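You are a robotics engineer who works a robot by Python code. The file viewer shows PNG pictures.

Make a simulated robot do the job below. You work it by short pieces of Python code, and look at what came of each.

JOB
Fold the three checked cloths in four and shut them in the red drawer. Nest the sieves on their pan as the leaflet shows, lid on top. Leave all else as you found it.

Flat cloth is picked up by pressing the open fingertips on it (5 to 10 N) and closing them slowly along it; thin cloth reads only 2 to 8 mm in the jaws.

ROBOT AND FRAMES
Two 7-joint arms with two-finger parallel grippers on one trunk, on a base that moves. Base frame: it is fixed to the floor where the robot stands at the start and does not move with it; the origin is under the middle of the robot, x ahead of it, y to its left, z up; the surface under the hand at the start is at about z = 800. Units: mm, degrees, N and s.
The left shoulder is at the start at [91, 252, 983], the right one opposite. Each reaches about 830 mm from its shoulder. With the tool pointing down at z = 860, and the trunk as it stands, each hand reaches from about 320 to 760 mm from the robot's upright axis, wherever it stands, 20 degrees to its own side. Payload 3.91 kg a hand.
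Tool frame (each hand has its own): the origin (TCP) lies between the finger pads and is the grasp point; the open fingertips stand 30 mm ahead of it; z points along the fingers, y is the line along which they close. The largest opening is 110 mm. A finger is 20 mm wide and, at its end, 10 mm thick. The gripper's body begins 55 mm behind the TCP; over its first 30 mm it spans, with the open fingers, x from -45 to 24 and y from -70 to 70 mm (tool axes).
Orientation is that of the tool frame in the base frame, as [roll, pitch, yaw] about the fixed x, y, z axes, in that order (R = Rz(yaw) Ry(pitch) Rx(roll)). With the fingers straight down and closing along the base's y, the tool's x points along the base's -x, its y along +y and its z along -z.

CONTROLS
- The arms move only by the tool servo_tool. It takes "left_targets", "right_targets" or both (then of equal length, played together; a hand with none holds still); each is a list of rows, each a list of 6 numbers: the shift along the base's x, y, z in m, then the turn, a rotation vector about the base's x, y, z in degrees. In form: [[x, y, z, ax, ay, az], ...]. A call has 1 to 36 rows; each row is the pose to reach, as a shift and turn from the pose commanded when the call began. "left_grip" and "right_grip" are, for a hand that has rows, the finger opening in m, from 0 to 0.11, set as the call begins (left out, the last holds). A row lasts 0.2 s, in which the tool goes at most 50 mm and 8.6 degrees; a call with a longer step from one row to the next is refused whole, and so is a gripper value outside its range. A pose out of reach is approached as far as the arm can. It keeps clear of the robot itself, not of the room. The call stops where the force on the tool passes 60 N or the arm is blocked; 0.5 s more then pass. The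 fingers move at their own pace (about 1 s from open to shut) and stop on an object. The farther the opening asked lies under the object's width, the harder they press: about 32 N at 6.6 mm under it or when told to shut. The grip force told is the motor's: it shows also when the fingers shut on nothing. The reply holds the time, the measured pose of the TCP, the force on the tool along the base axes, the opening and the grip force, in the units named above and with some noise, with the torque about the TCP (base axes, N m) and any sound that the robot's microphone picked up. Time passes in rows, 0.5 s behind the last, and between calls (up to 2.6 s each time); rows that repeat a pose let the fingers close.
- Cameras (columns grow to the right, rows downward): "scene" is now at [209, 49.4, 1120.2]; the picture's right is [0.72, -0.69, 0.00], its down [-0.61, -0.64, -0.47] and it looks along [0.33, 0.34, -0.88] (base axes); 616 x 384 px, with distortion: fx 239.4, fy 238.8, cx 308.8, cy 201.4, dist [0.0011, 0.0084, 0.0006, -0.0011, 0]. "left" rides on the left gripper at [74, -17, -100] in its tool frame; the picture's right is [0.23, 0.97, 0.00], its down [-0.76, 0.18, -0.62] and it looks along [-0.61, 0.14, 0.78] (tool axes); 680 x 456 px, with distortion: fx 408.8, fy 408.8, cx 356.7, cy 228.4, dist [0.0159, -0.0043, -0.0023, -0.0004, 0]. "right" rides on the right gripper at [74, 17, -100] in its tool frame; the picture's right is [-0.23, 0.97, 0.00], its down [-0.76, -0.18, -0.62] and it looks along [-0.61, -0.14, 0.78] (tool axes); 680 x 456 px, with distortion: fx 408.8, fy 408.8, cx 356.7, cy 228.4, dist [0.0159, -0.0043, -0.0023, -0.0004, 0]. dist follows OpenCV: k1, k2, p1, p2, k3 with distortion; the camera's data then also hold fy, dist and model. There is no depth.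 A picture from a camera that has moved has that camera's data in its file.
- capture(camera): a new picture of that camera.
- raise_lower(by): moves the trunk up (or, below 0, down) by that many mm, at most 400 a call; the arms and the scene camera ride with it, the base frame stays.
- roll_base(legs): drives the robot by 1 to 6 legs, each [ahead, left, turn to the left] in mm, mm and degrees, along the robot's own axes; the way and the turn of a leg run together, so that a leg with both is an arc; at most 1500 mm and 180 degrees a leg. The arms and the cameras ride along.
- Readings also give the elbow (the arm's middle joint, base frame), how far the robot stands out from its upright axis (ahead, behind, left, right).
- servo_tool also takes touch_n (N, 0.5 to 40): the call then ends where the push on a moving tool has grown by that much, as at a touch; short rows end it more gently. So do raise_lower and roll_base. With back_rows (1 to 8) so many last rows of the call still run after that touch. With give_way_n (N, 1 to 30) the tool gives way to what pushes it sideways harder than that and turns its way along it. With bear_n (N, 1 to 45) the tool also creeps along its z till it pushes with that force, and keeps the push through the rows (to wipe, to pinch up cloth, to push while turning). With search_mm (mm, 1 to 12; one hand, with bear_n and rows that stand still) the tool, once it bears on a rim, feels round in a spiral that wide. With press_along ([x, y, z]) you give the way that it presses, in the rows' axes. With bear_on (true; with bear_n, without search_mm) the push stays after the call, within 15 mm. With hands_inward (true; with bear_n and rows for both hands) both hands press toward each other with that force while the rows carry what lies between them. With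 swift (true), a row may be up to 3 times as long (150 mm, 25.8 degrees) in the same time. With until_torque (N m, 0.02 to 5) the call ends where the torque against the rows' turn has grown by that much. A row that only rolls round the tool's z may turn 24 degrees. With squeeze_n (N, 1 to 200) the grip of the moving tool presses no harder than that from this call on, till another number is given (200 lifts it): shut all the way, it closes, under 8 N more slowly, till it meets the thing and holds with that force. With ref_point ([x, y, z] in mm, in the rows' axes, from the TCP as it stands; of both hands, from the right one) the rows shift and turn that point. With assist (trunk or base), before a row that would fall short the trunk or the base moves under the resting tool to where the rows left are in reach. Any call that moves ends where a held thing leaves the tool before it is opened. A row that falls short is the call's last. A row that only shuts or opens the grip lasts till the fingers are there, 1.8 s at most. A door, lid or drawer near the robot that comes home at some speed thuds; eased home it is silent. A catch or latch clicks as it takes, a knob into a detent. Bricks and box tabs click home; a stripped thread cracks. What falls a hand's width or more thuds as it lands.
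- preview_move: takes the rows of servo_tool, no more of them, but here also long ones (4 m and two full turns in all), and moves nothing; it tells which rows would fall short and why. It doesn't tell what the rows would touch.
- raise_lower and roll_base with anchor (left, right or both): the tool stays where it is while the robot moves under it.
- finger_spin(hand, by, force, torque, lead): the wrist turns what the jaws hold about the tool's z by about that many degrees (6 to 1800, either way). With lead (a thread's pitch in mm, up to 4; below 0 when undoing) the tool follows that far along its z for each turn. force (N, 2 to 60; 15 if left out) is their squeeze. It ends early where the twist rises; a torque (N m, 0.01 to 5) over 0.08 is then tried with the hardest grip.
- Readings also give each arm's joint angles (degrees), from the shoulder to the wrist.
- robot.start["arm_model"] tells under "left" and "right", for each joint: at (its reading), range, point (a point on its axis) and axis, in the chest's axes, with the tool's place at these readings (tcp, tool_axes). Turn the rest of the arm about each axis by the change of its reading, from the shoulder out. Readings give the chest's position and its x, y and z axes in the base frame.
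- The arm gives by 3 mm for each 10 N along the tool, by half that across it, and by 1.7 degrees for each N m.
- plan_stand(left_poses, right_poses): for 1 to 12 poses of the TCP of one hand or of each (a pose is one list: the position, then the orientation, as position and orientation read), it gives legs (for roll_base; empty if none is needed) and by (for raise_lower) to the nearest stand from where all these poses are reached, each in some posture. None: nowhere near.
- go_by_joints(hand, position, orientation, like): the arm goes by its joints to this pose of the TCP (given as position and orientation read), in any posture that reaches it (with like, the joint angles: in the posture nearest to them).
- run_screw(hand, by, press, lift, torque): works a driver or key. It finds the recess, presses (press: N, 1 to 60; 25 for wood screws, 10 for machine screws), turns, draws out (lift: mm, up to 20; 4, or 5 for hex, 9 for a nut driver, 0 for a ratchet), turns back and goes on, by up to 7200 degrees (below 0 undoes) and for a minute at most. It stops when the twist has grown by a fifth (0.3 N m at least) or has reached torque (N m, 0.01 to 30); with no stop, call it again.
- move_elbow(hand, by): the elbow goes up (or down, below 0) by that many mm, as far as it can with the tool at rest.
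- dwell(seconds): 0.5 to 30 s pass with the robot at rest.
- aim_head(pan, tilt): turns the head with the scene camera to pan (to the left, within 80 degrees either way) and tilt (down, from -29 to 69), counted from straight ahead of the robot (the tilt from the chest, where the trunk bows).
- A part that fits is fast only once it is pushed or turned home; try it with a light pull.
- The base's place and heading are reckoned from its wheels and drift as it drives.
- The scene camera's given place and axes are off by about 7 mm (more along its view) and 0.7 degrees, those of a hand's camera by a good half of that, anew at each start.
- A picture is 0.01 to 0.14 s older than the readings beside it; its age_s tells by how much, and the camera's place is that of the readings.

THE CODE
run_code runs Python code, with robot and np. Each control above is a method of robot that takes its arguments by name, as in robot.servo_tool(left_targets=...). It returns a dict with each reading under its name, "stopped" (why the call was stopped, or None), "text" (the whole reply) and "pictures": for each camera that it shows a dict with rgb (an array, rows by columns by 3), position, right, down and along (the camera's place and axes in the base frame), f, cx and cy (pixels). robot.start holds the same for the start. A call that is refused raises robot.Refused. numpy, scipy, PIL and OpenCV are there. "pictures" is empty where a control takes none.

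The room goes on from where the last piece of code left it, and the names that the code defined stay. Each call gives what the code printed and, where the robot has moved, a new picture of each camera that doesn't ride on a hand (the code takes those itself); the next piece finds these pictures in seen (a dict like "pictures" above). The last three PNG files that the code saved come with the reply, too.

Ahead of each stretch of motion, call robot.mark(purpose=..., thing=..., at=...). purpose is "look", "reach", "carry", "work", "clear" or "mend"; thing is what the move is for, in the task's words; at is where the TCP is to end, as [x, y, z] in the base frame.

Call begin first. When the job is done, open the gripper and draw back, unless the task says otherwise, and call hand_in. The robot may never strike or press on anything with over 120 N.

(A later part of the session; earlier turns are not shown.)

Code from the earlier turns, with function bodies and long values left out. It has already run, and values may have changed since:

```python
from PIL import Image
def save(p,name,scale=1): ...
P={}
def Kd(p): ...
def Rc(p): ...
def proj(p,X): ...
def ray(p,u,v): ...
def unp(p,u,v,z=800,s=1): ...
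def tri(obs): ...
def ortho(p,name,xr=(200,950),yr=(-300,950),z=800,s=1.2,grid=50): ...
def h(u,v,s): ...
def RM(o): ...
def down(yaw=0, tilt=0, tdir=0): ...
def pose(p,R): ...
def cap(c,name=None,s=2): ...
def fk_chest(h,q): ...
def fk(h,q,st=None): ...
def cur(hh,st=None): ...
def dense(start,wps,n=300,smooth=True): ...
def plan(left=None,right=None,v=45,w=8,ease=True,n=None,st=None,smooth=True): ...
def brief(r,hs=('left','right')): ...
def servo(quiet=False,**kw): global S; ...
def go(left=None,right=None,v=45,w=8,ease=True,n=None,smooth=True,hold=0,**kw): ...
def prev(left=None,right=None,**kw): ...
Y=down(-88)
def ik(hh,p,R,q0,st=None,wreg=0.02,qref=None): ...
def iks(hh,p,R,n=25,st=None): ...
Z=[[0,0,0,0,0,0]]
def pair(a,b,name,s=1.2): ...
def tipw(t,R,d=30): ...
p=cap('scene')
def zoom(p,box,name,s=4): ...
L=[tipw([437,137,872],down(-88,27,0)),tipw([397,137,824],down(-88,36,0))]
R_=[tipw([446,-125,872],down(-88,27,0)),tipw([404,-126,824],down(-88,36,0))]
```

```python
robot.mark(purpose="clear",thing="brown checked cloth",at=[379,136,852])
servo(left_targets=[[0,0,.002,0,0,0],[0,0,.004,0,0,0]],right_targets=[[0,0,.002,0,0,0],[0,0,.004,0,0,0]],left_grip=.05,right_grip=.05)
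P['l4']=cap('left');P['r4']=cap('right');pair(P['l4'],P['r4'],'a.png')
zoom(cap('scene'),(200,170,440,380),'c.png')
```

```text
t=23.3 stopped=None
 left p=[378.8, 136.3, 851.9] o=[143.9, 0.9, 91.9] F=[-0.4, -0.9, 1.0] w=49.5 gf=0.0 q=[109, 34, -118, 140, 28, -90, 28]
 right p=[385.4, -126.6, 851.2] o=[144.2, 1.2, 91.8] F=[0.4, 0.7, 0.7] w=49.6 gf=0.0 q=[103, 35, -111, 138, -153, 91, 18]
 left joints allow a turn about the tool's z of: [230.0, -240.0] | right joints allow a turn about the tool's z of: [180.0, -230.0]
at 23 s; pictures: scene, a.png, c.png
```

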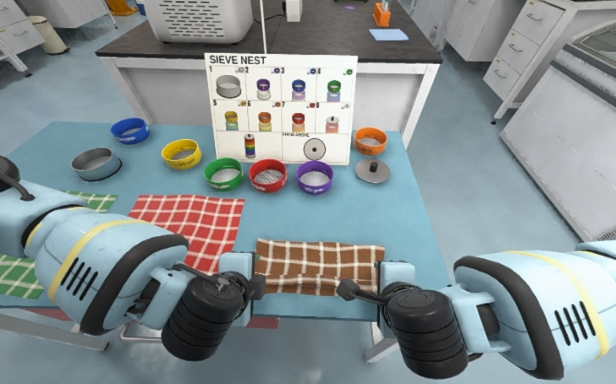

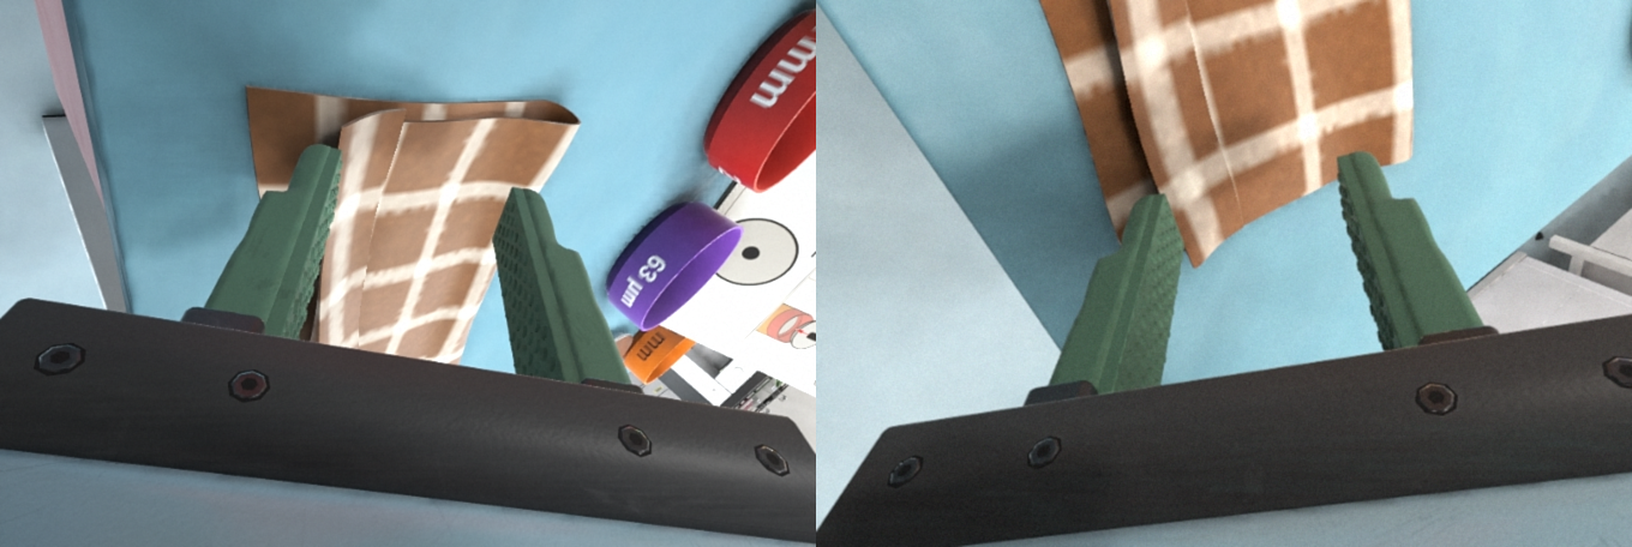

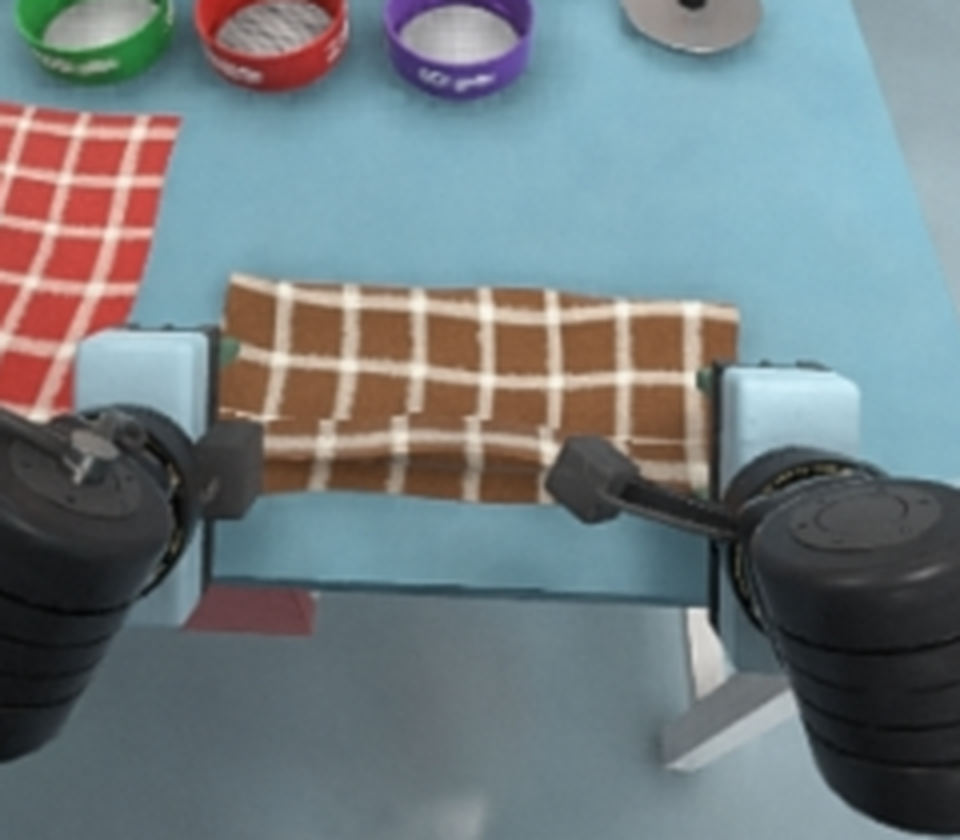

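```python
robot.mark(purpose="clear",thing="brown checked cloth",at=[382,136,856])
go(left=[tipw([393,136,834],down(-88,27,0)),tipw([382,136,826],Y)],right=[tipw([399,-126,834],down(-88,27,0)),tipw([388,-126,826],Y)],left_grip=.07,right_grip=.07)
P['l4']=cap('left');P['r4']=cap('right');pair(P['l4'],P['r4'],'a.png')
zoom(cap('scene'),(200,170,440,380),'c.png')
```

```text
t=25.1 stopped=None
 left p=[382.4, 136.1, 856.3] o=[179.9, 0.5, 92.3] F=[0.0, 0.1, 0.1] w=70.4 gf=0.0 q=[114, 37, -109, 124, 78, -74, 0]
 right p=[388.7, -125.6, 857.2] o=[179.9, -0.2, 91.8] F=[0.2, 0.0, 0.3] w=69.7 gf=0.1 q=[107, 37, -100, 122, -104, 81, -5]
 left joints allow a turn about the tool's z of: [170.0, -170.0] | right joints allow a turn about the tool's z of: [180.0, -170.0]
at 25 s; pictures: scene, a.png, c.png
```

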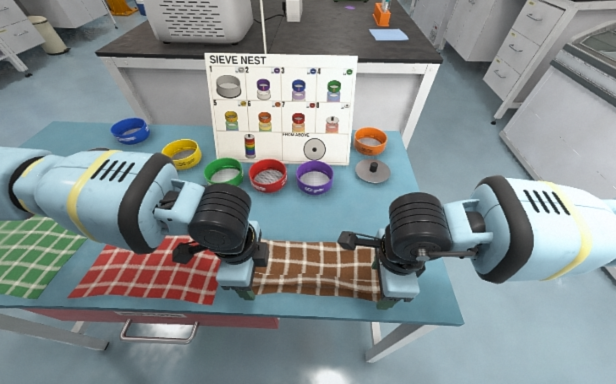

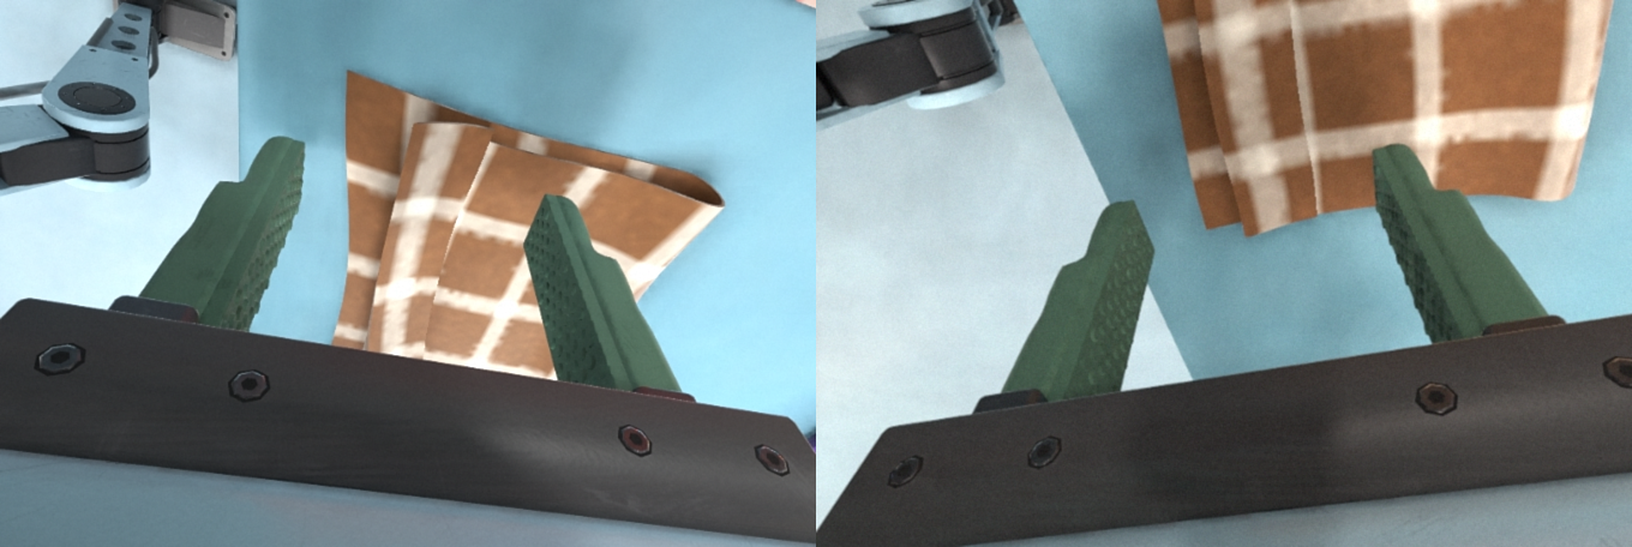

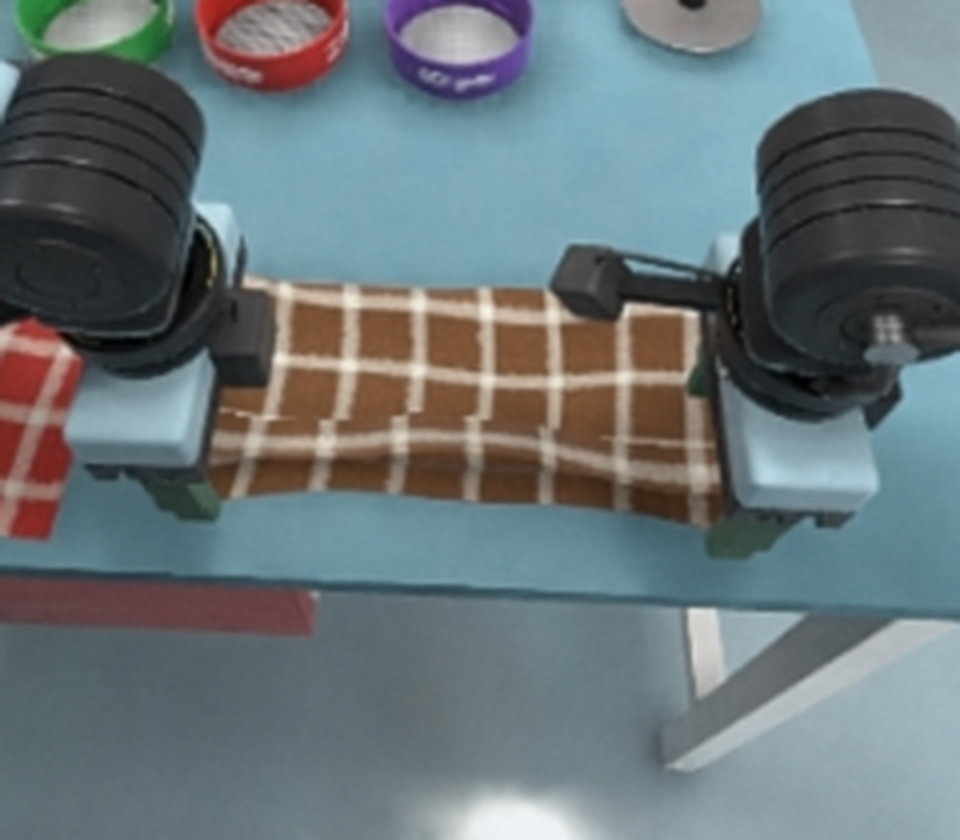

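```python
robot.mark(purpose="work",thing="brown checked cloth, smooth the hem",at=[312,136,836])
go(left=[([372,137,836],Y),([345,138,835],Y),([314,139,835],Y)],right=[([378,-126,836],Y),([351,-126,835],Y),([318,-126,835],Y)],v=12)
P['l4']=cap('left');P['r4']=cap('right');pair(P['l4'],P['r4'],'a.png')
zoom(cap('scene'),(200,170,440,380),'c.png')
```

```text
t=27.4 stopped=None
 left p=[314.3, 139.4, 834.5] o=[179.9, 0.1, 91.8] F=[0.2, -0.1, 0.1] w=70.4 gf=0.0 q=[111, 38, -113, 135, 69, -75, 12]
 right p=[317.7, -126.6, 834.3] o=[179.9, 0.4, 91.7] F=[0.1, -0.1, 0.2] w=69.7 gf=0.0 q=[103, 37, -104, 133, -112, 82, 7]
 left joints allow a turn about the tool's z of: [200.0, -170.0] | right joints allow a turn about the tool's z of: [180.0, -190.0]
at 27 s; pictures: scene, a.png, c.png
```

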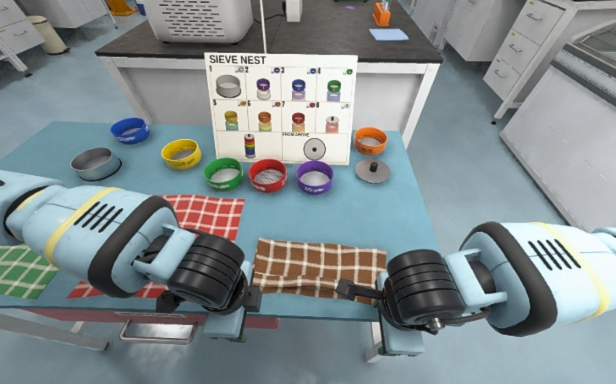

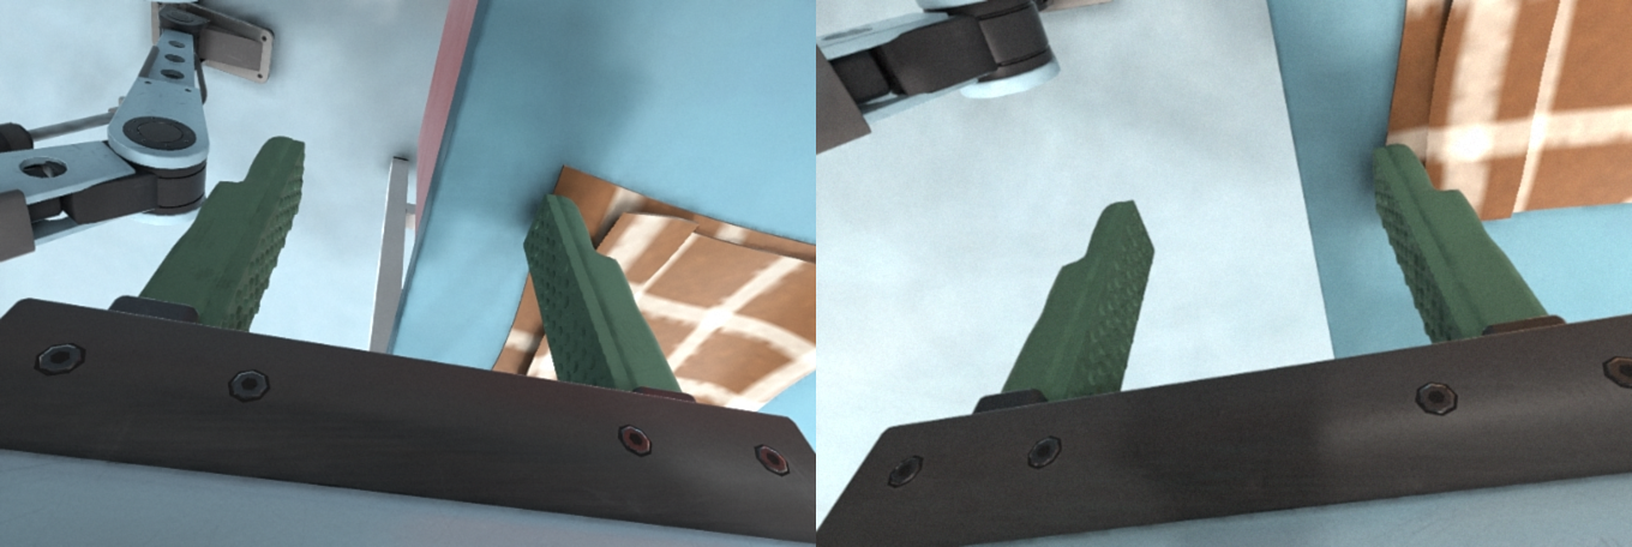

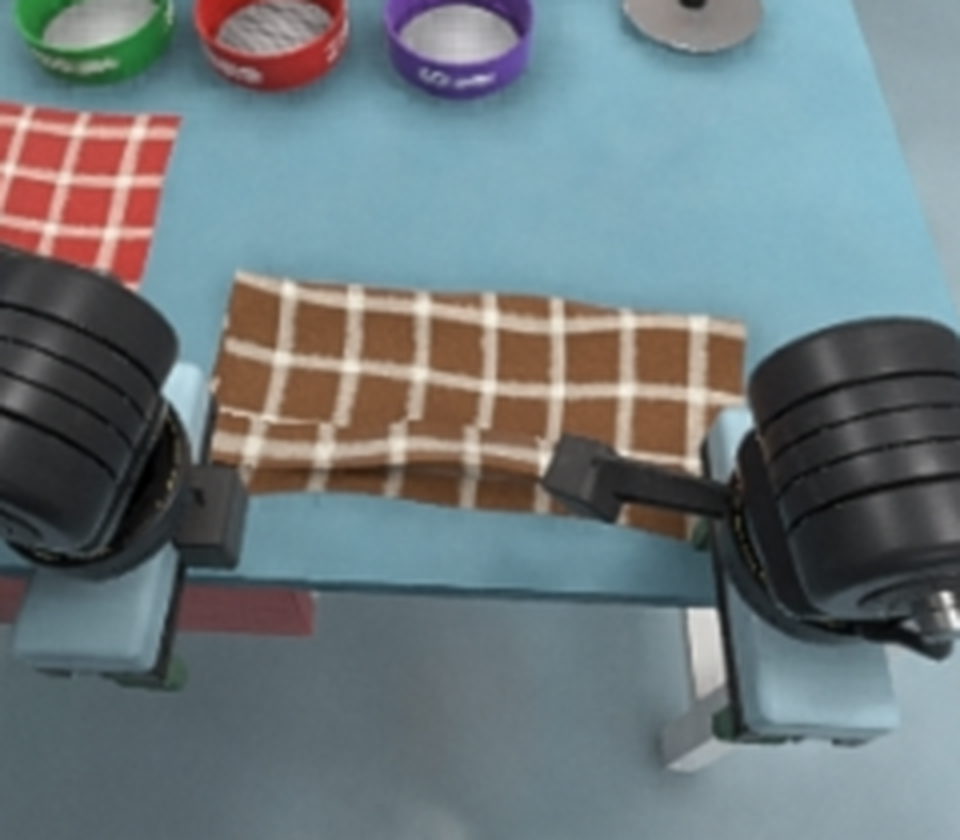

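```python
zoom(P['l4'],(420,110,680,330),'a.png',4.5)
zoom(P['r4'],(420,0,680,230),'b.png',4)
ortho(cap('scene'),'c.png',xr=(280,560),yr=(-200,220),z=804,s=2.5,grid=25);
```

```text
at 27 s; pictures: a.png, b.png, c.png
```

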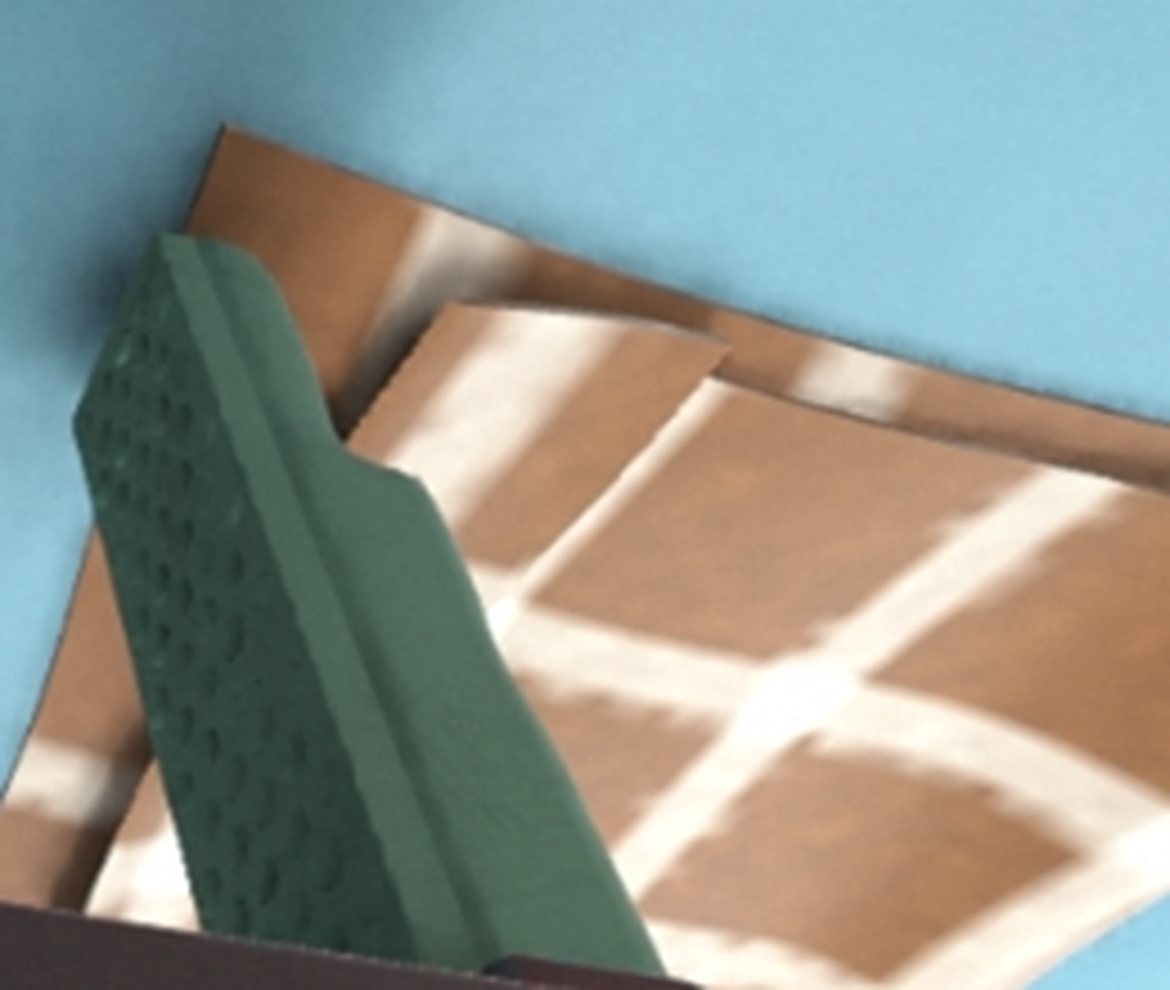

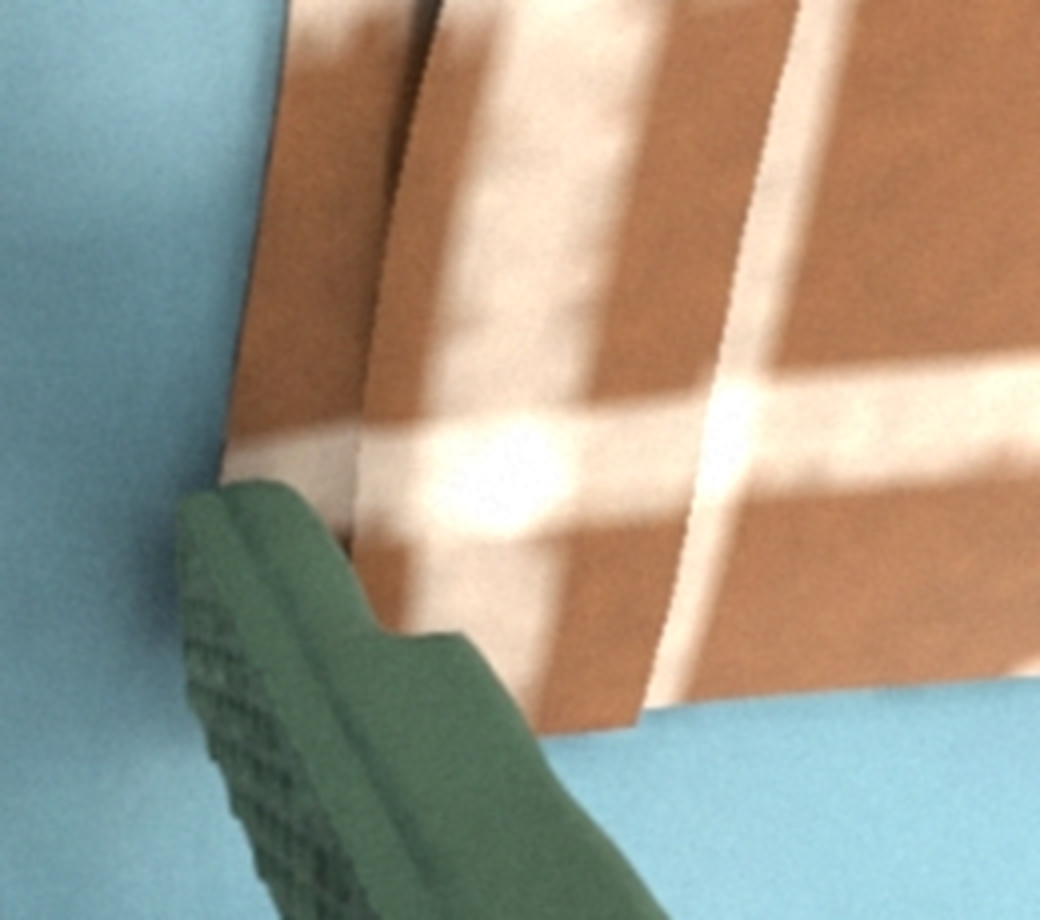

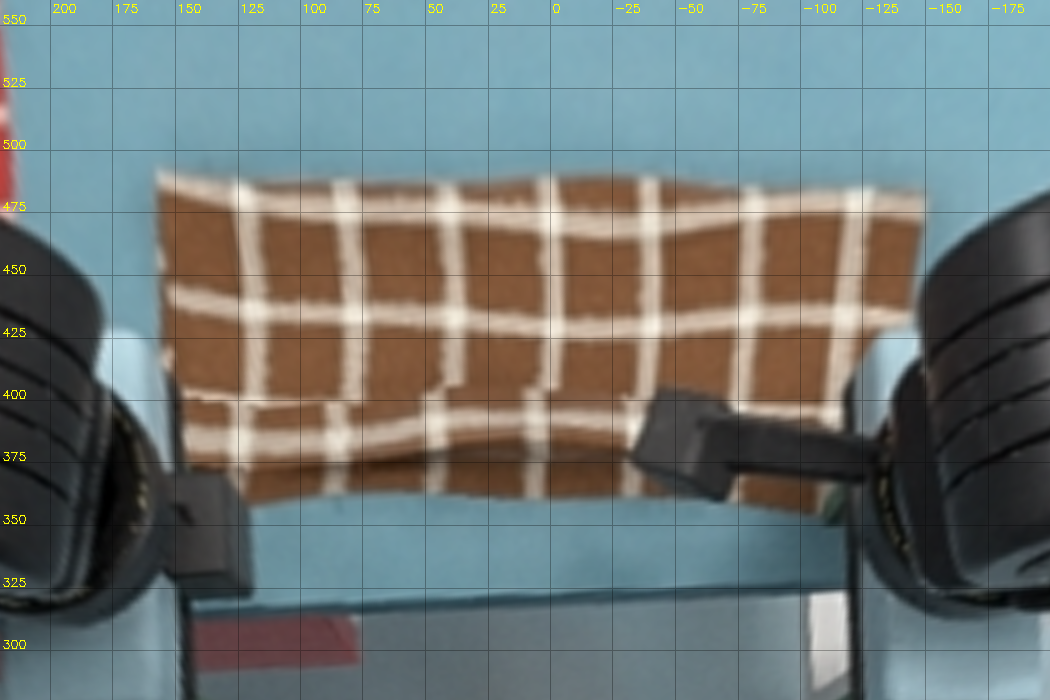

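```python
robot.mark(purpose="mend",thing="brown checked cloth, open the turned-back hem",at=[448,115,833])
go(left=[([322,137,862],Y),([425,118,866],Y),([448,115,840],Y)],right=[([326,-124,862],Y),([425,-108,866],Y),([448,-105,840],Y)],left_grip=.04,right_grip=.04,v=30,quiet=True)
servo(left_targets=Z*3,right_targets=Z*3,bear_n=7)
servo(left_targets=Z*2,right_targets=Z*2,bear_n=7,left_grip=0,right_grip=0)
P['l4']=cap('left');P['r4']=cap('right');pair(P['l4'],P['r4'],'a.png')
zoom(cap('scene'),(200,170,440,380),'c.png')
```

```text
t=30.2 stopped=None
 left p=[447.6, 114.8, 832.2] o=[-179.8, -0.3, 91.8] F=[-0.1, -0.1, 0.2] w=40.5 gf=0.0 q=[112, 30, -109, 107, 81, -72, -9]
 right p=[447.7, -104.9, 832.6] o=[180.0, -0.1, 92.2] F=[0.1, 0.0, 0.2] w=40.1 gf=0.1 q=[106, 30, -100, 106, -103, 78, -14]
 left joints allow a turn about the tool's z of: [160.0, -180.0] | right joints allow a turn about the tool's z of: [190.0, -160.0]
t=35.6 stopped=None
 left p=[447.9, 114.8, 830.1] o=[180.0, -0.2, 92.2] F=[0.1, -0.2, 6.6] w=0.0 gf=9.3 q=[112, 30, -108, 106, 81, -72, -9]
 right p=[447.5, -105.2, 830.9] o=[179.9, 0.0, 92.2] F=[-0.2, -1.0, 6.6] w=0.3 gf=0.1 q=[105, 30, -100, 106, -103, 78, -14]
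 left joints allow a turn about the tool's z of: [160.0, -180.0] | right joints allow a turn about the tool's z of: [190.0, -160.0]
at 36 s; pictures: scene, a.png, c.png
```

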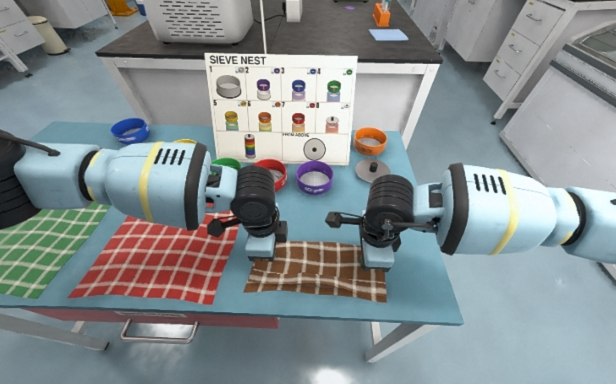

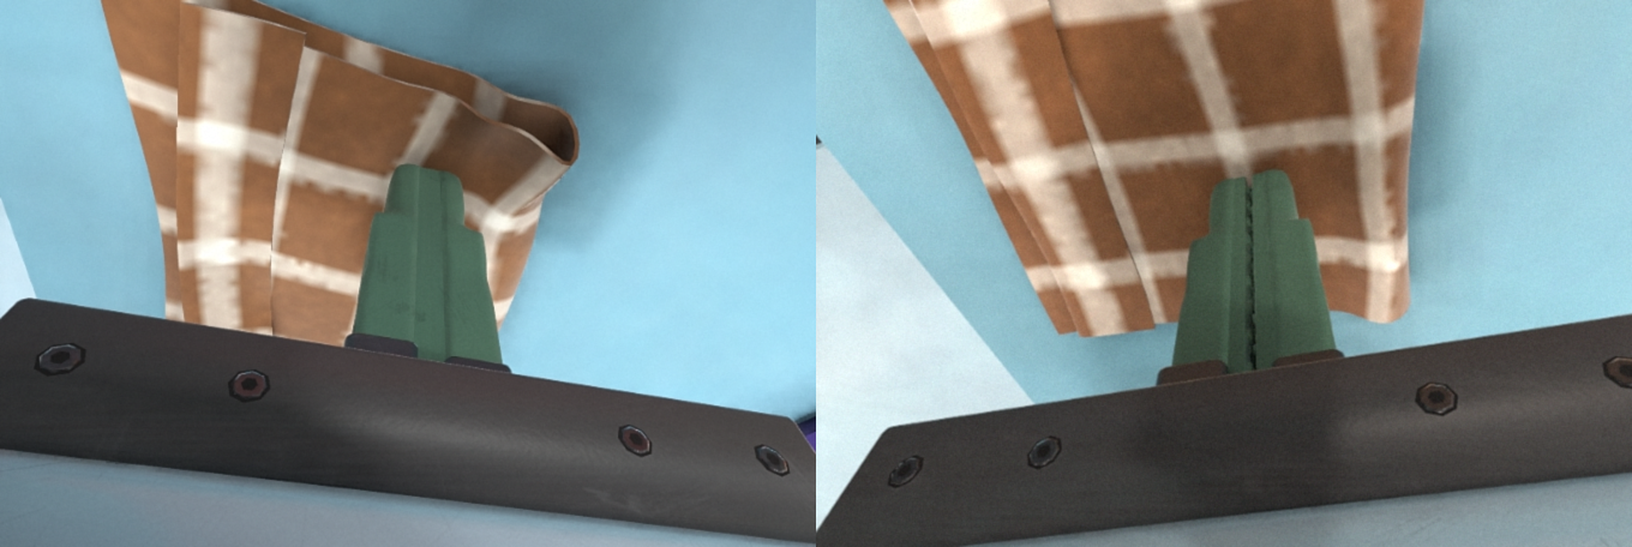

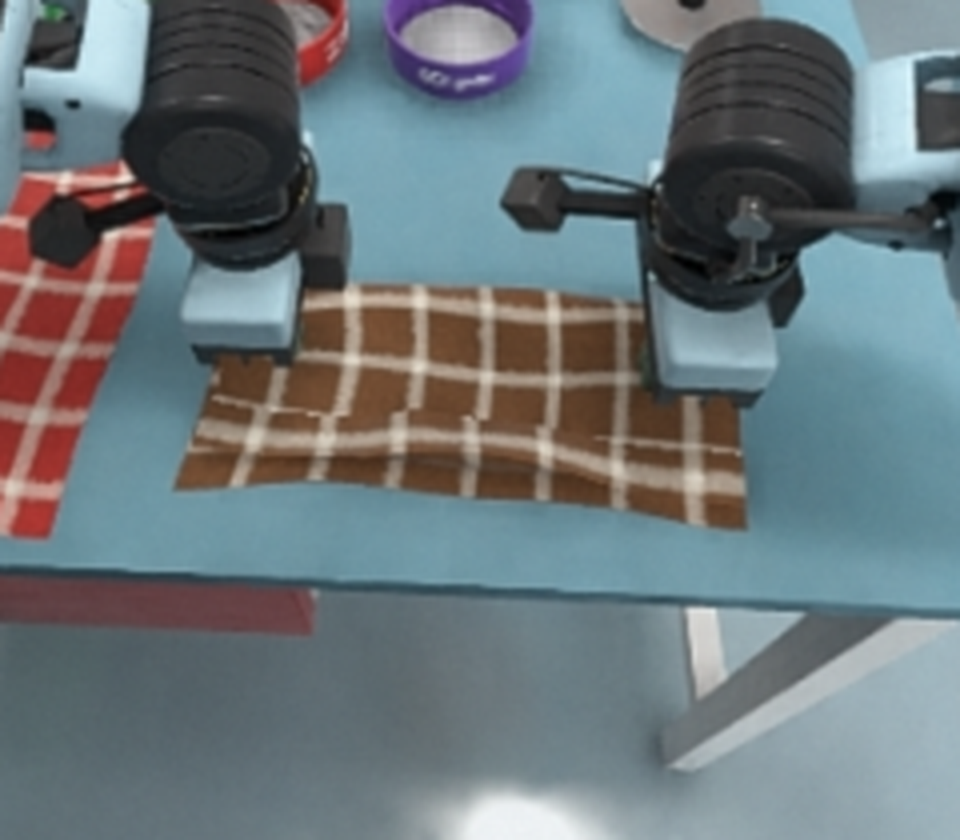

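```python
def bear(hs,n=7,rows=4,need=4.5):
    for i in range(3):
        r=servo(quiet=True,bear_n=n,**{k+'_targets':Z*(rows if i==0 else 2) for k in hs})
        f=[r[k+'_force'][2] for k in hs]; print('bear',f,[r[k+'_position'][2] for k in hs])
        if min(f)>=need: return True
    return False
def pinch(hs,n=7):
    return servo(bear_n=n,**{k+'_targets':Z*2 for k in hs},**{k+'_grip':0 for k in hs})
B=('left','right')
robot.mark(purpose="mend",thing="brown checked cloth, open the turned-back hem",at=[448,115,831])
up=[[0,0,.008,0,0,0],[0,0,.008,0,0,0],[0,0,.005,0,0,0]]
servo(left_targets=up,right_targets=up,left_grip=.044,right_grip=.044)
if bear(B): pinch(B)
P['l4']=cap('left');P['r4']=cap('right');pair(P['l4'],P['r4'],'a.png')
zoom(cap('scene'),(200,170,440,380),'c.png')
```

```text
t=36.6 stopped=None
 left p=[447.0, 115.1, 832.1] o=[180.0, -0.3, 92.2] F=[0.0, -0.1, 0.7] w=44.4 gf=0.2 q=[112, 30, -108, 107, 81, -72, -9]
 right p=[448.0, -105.1, 833.1] o=[179.9, 0.0, 92.2] F=[-0.2, 0.2, 0.5] w=43.9 gf=0.1 q=[105, 30, -100, 106, -103, 78, -14]
 left joints allow a turn about the tool's z of: [160.0, -180.0] | right joints allow a turn about the tool's z of: [190.0, -160.0]
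bear [7.7, 6.7] [830.1, 831.0]
t=39.9 stopped=None
 left p=[447.4, 114.4, 830.1] o=[-180.0, -0.1, 91.8] F=[0.7, -1.2, 6.2] w=2.2 gf=31.7 q=[112, 30, -108, 107, 81, -72, -10]
 right p=[448.0, -103.8, 831.0] o=[179.8, -0.5, 92.6] F=[0.1, 1.2, 6.7] w=3.7 gf=28.7 q=[105, 30, -100, 106, -103, 78, -14]
 left joints allow a turn about the tool's z of: [160.0, -180.0] | right joints allow a turn about the tool's z of: [190.0, -160.0]
at 40 s; pictures: scene, a.png, c.png
```

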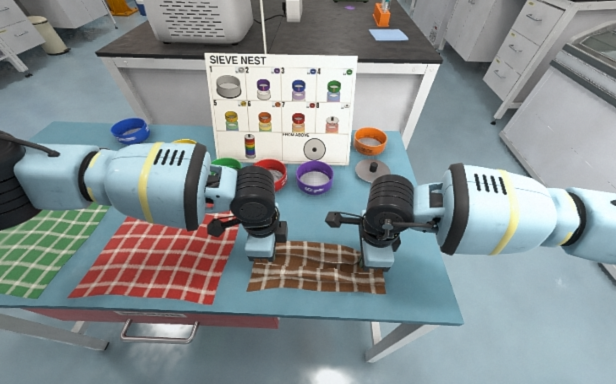

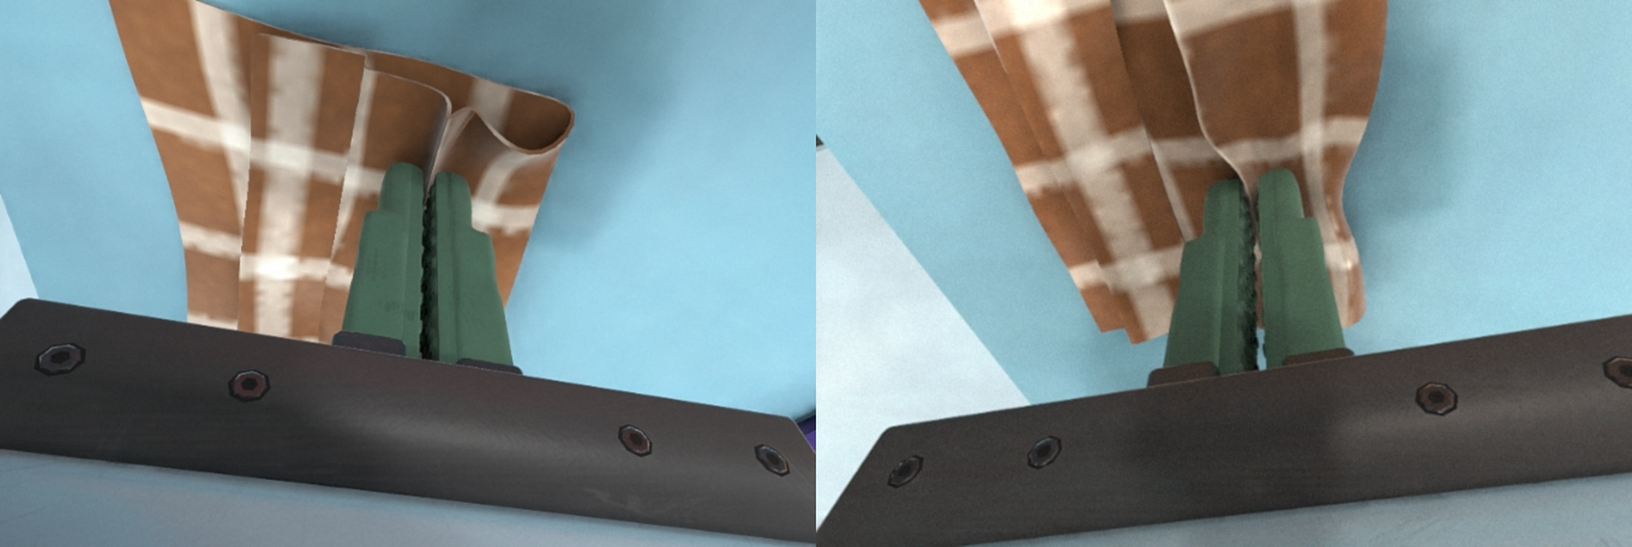

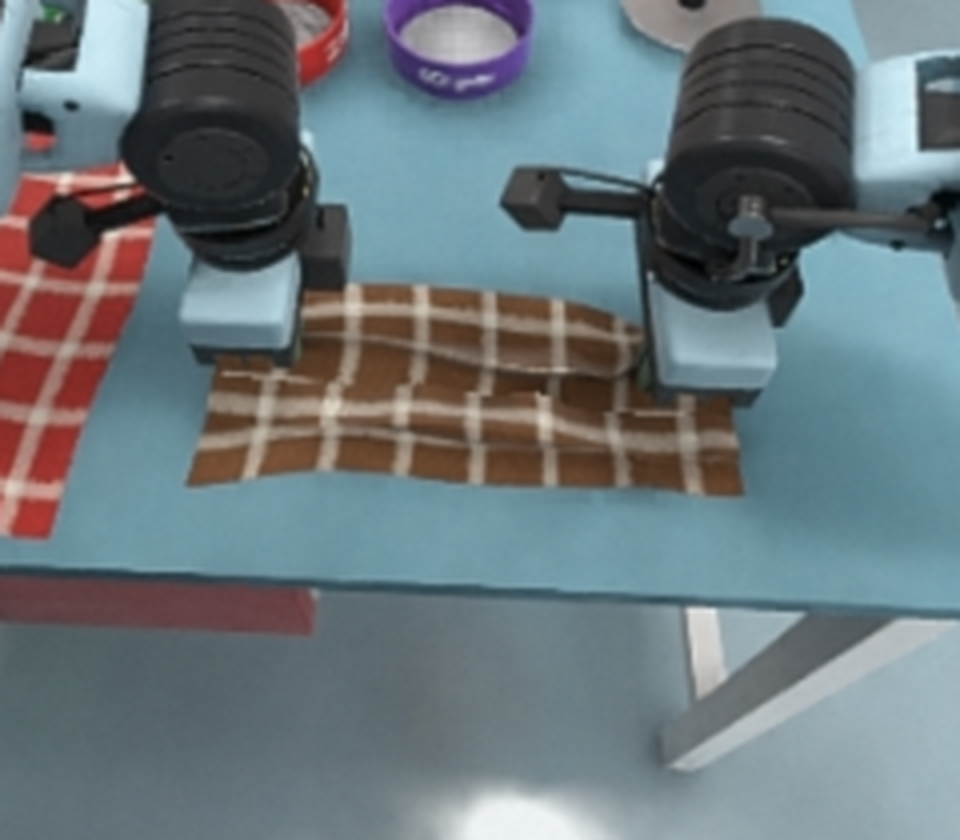

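```python
robot.mark(purpose="mend",thing="brown checked cloth, open the turned-back hem",at=[440,114,898])
go(left=[([440,114,898],Y)],right=[([440,-104,898],Y)],v=18)
P['l4']=cap('left');P['r4']=cap('right');pair(P['l4'],P['r4'],'a.png')
zoom(cap('scene'),(200,170,440,380),'c.png')
```

```text
t=41.3 stopped=None
 left p=[440.0, 114.3, 895.3] o=[-179.9, -0.2, 91.9] F=[0.0, 0.0, -0.3] w=2.0 gf=32.0 q=[117, 32, -103, 112, 87, -78, -8]
 right p=[440.0, -105.2, 894.8] o=[-179.7, 0.5, 91.6] F=[0.2, 0.1, -0.1] w=3.7 gf=28.6 q=[110, 31, -96, 111, -97, 84, -12]
 left joints allow a turn about the tool's z of: [160.0, -180.0] | right joints allow a turn about the tool's z of: [180.0, -160.0]
at 41 s; pictures: scene, a.png, c.png
```

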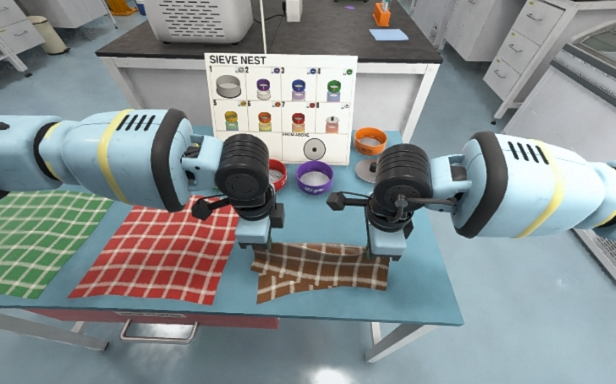

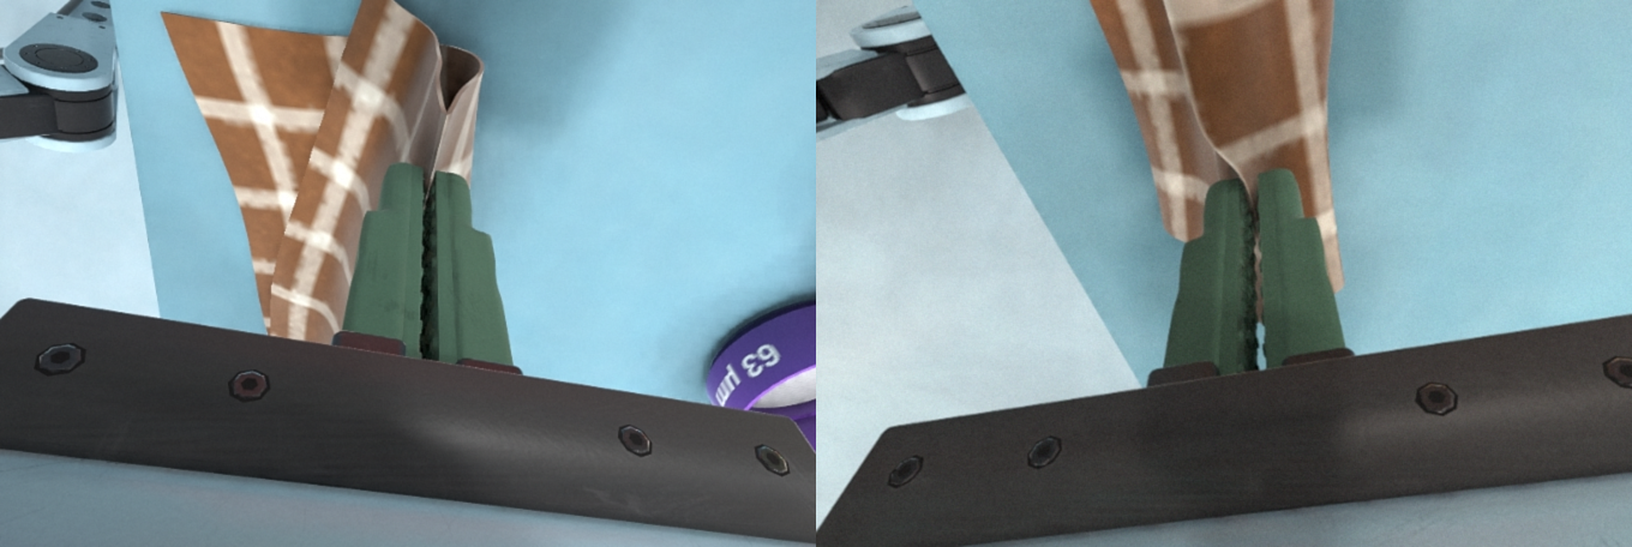

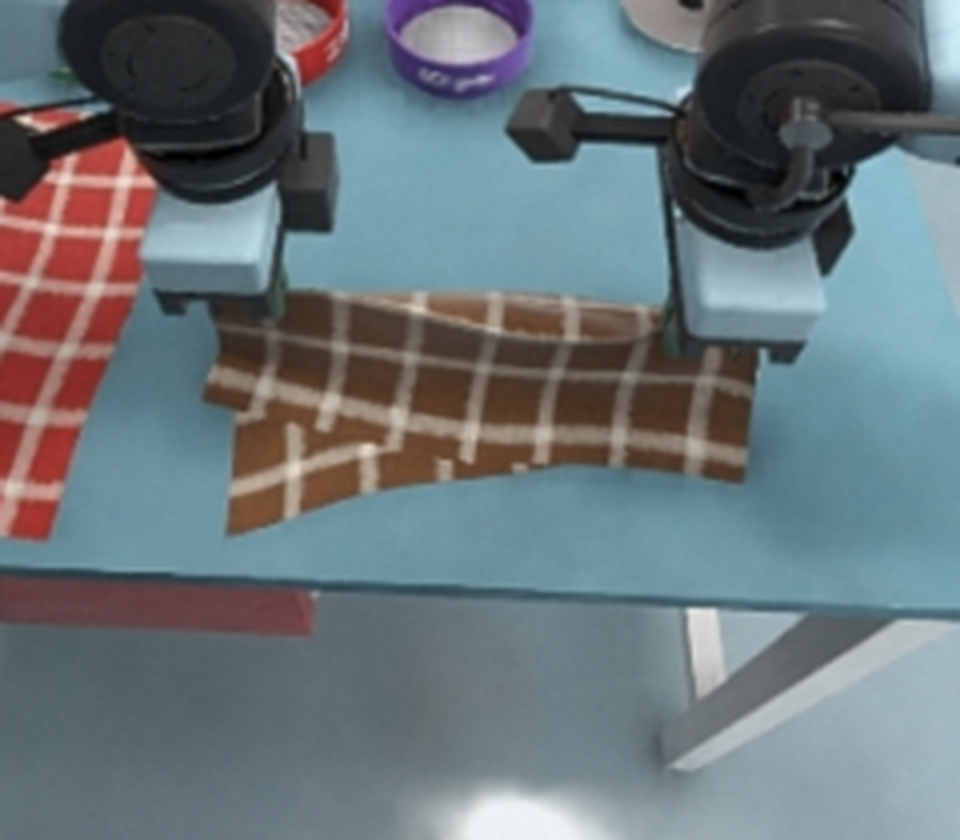

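```python
p=cap('scene');ortho(p,'c.png',xr=(280,560),yr=(-200,220),z=802,s=2.5,grid=25)
ortho(P['l4'],'a.png',xr=(300,520),yr=(-50,220),z=802,s=3,grid=25);save(P['r4'],'b.png',1.5)
print(unp(P['l4'],162,12,802,1.2))
```

```text
[339.46687643 128.15983474 802.        ]
at 41 s; pictures: c.png, a.png, b.png
```

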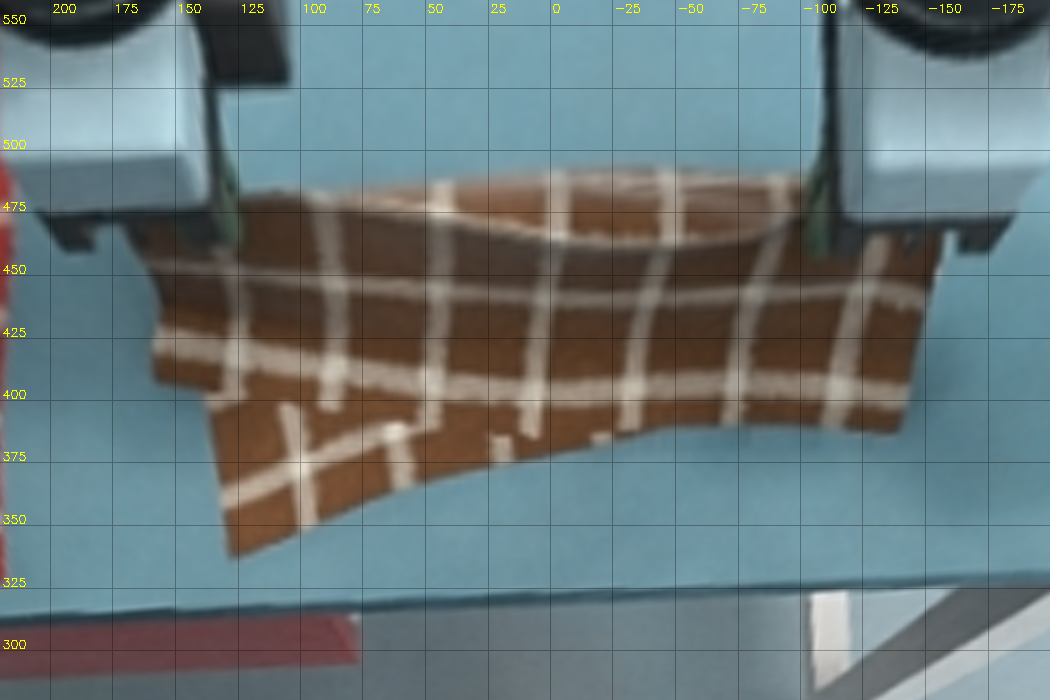

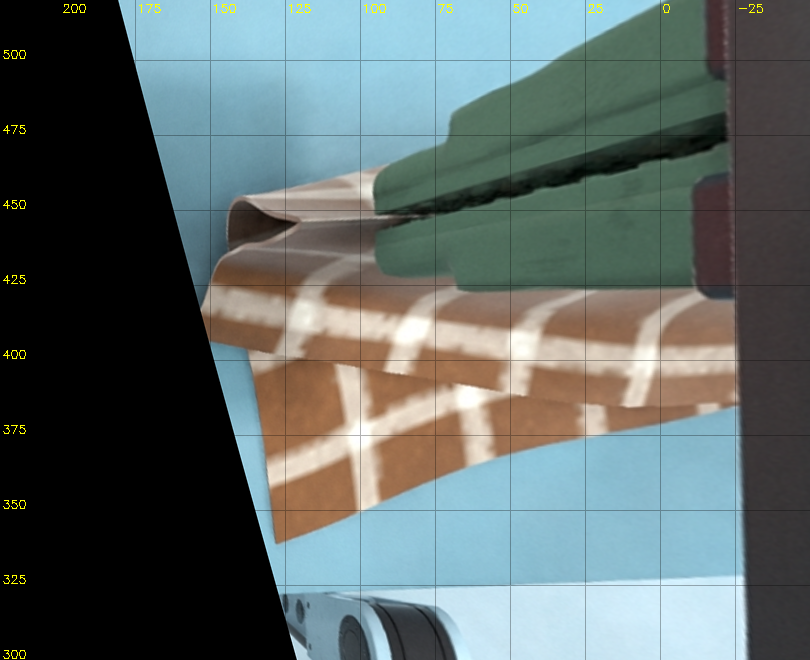

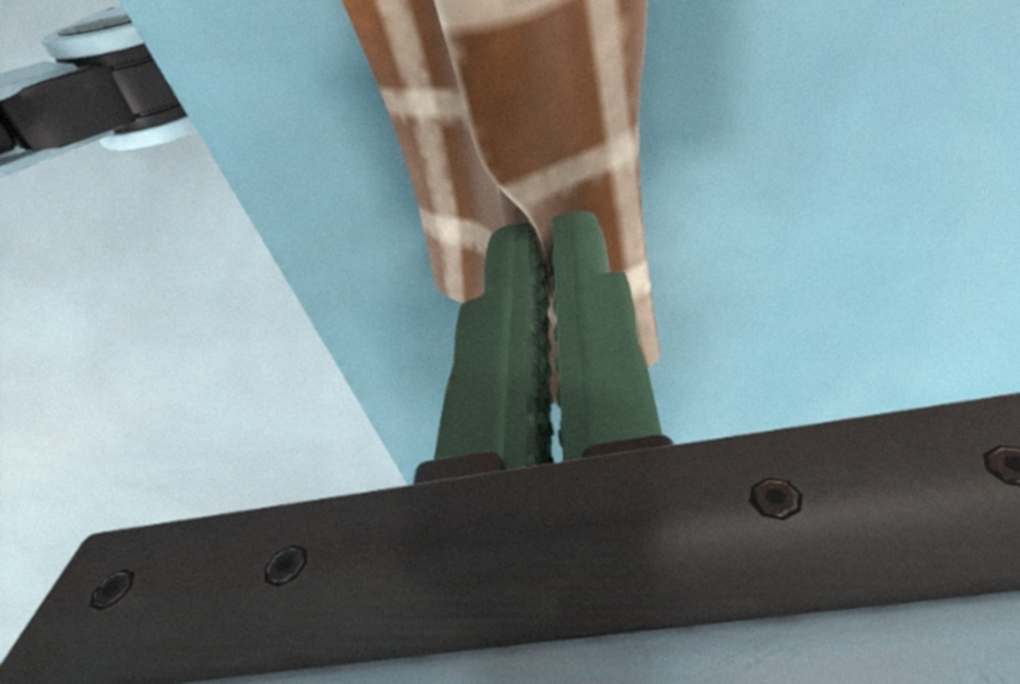

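```python
robot.mark(purpose="mend",thing="brown checked cloth, lay it flat again",at=[440,114,833])
go(left=[([458,114,864],Y),([441,114,835],Y)],right=[([464,-105,864],Y),([446,-105,835],Y)],v=14)
P['l4']=cap('left');P['r4']=cap('right');pair(P['l4'],P['r4'],'a.png')
p=cap('scene');ortho(p,'c.png',xr=(280,560),yr=(-200,220),z=803,s=2.5,grid=25);
```

```text
t=43.2 stopped=None
 left p=[440.9, 114.2, 834.7] o=[-179.8, -0.2, 92.3] F=[0.2, -0.3, 0.3] w=2.0 gf=31.4 q=[111, 30, -107, 108, 80, -73, -8]
 right p=[446.8, -104.1, 837.8] o=[179.8, -0.3, 92.1] F=[0.4, 0.1, 7.0] w=4.1 gf=29.8 q=[105, 30, -98, 107, -103, 79, -14]
 left joints allow a turn about the tool's z of: [160.0, -180.0] | right joints allow a turn about the tool's z of: [190.0, -160.0]
at 43 s; pictures: scene, a.png, c.png
```

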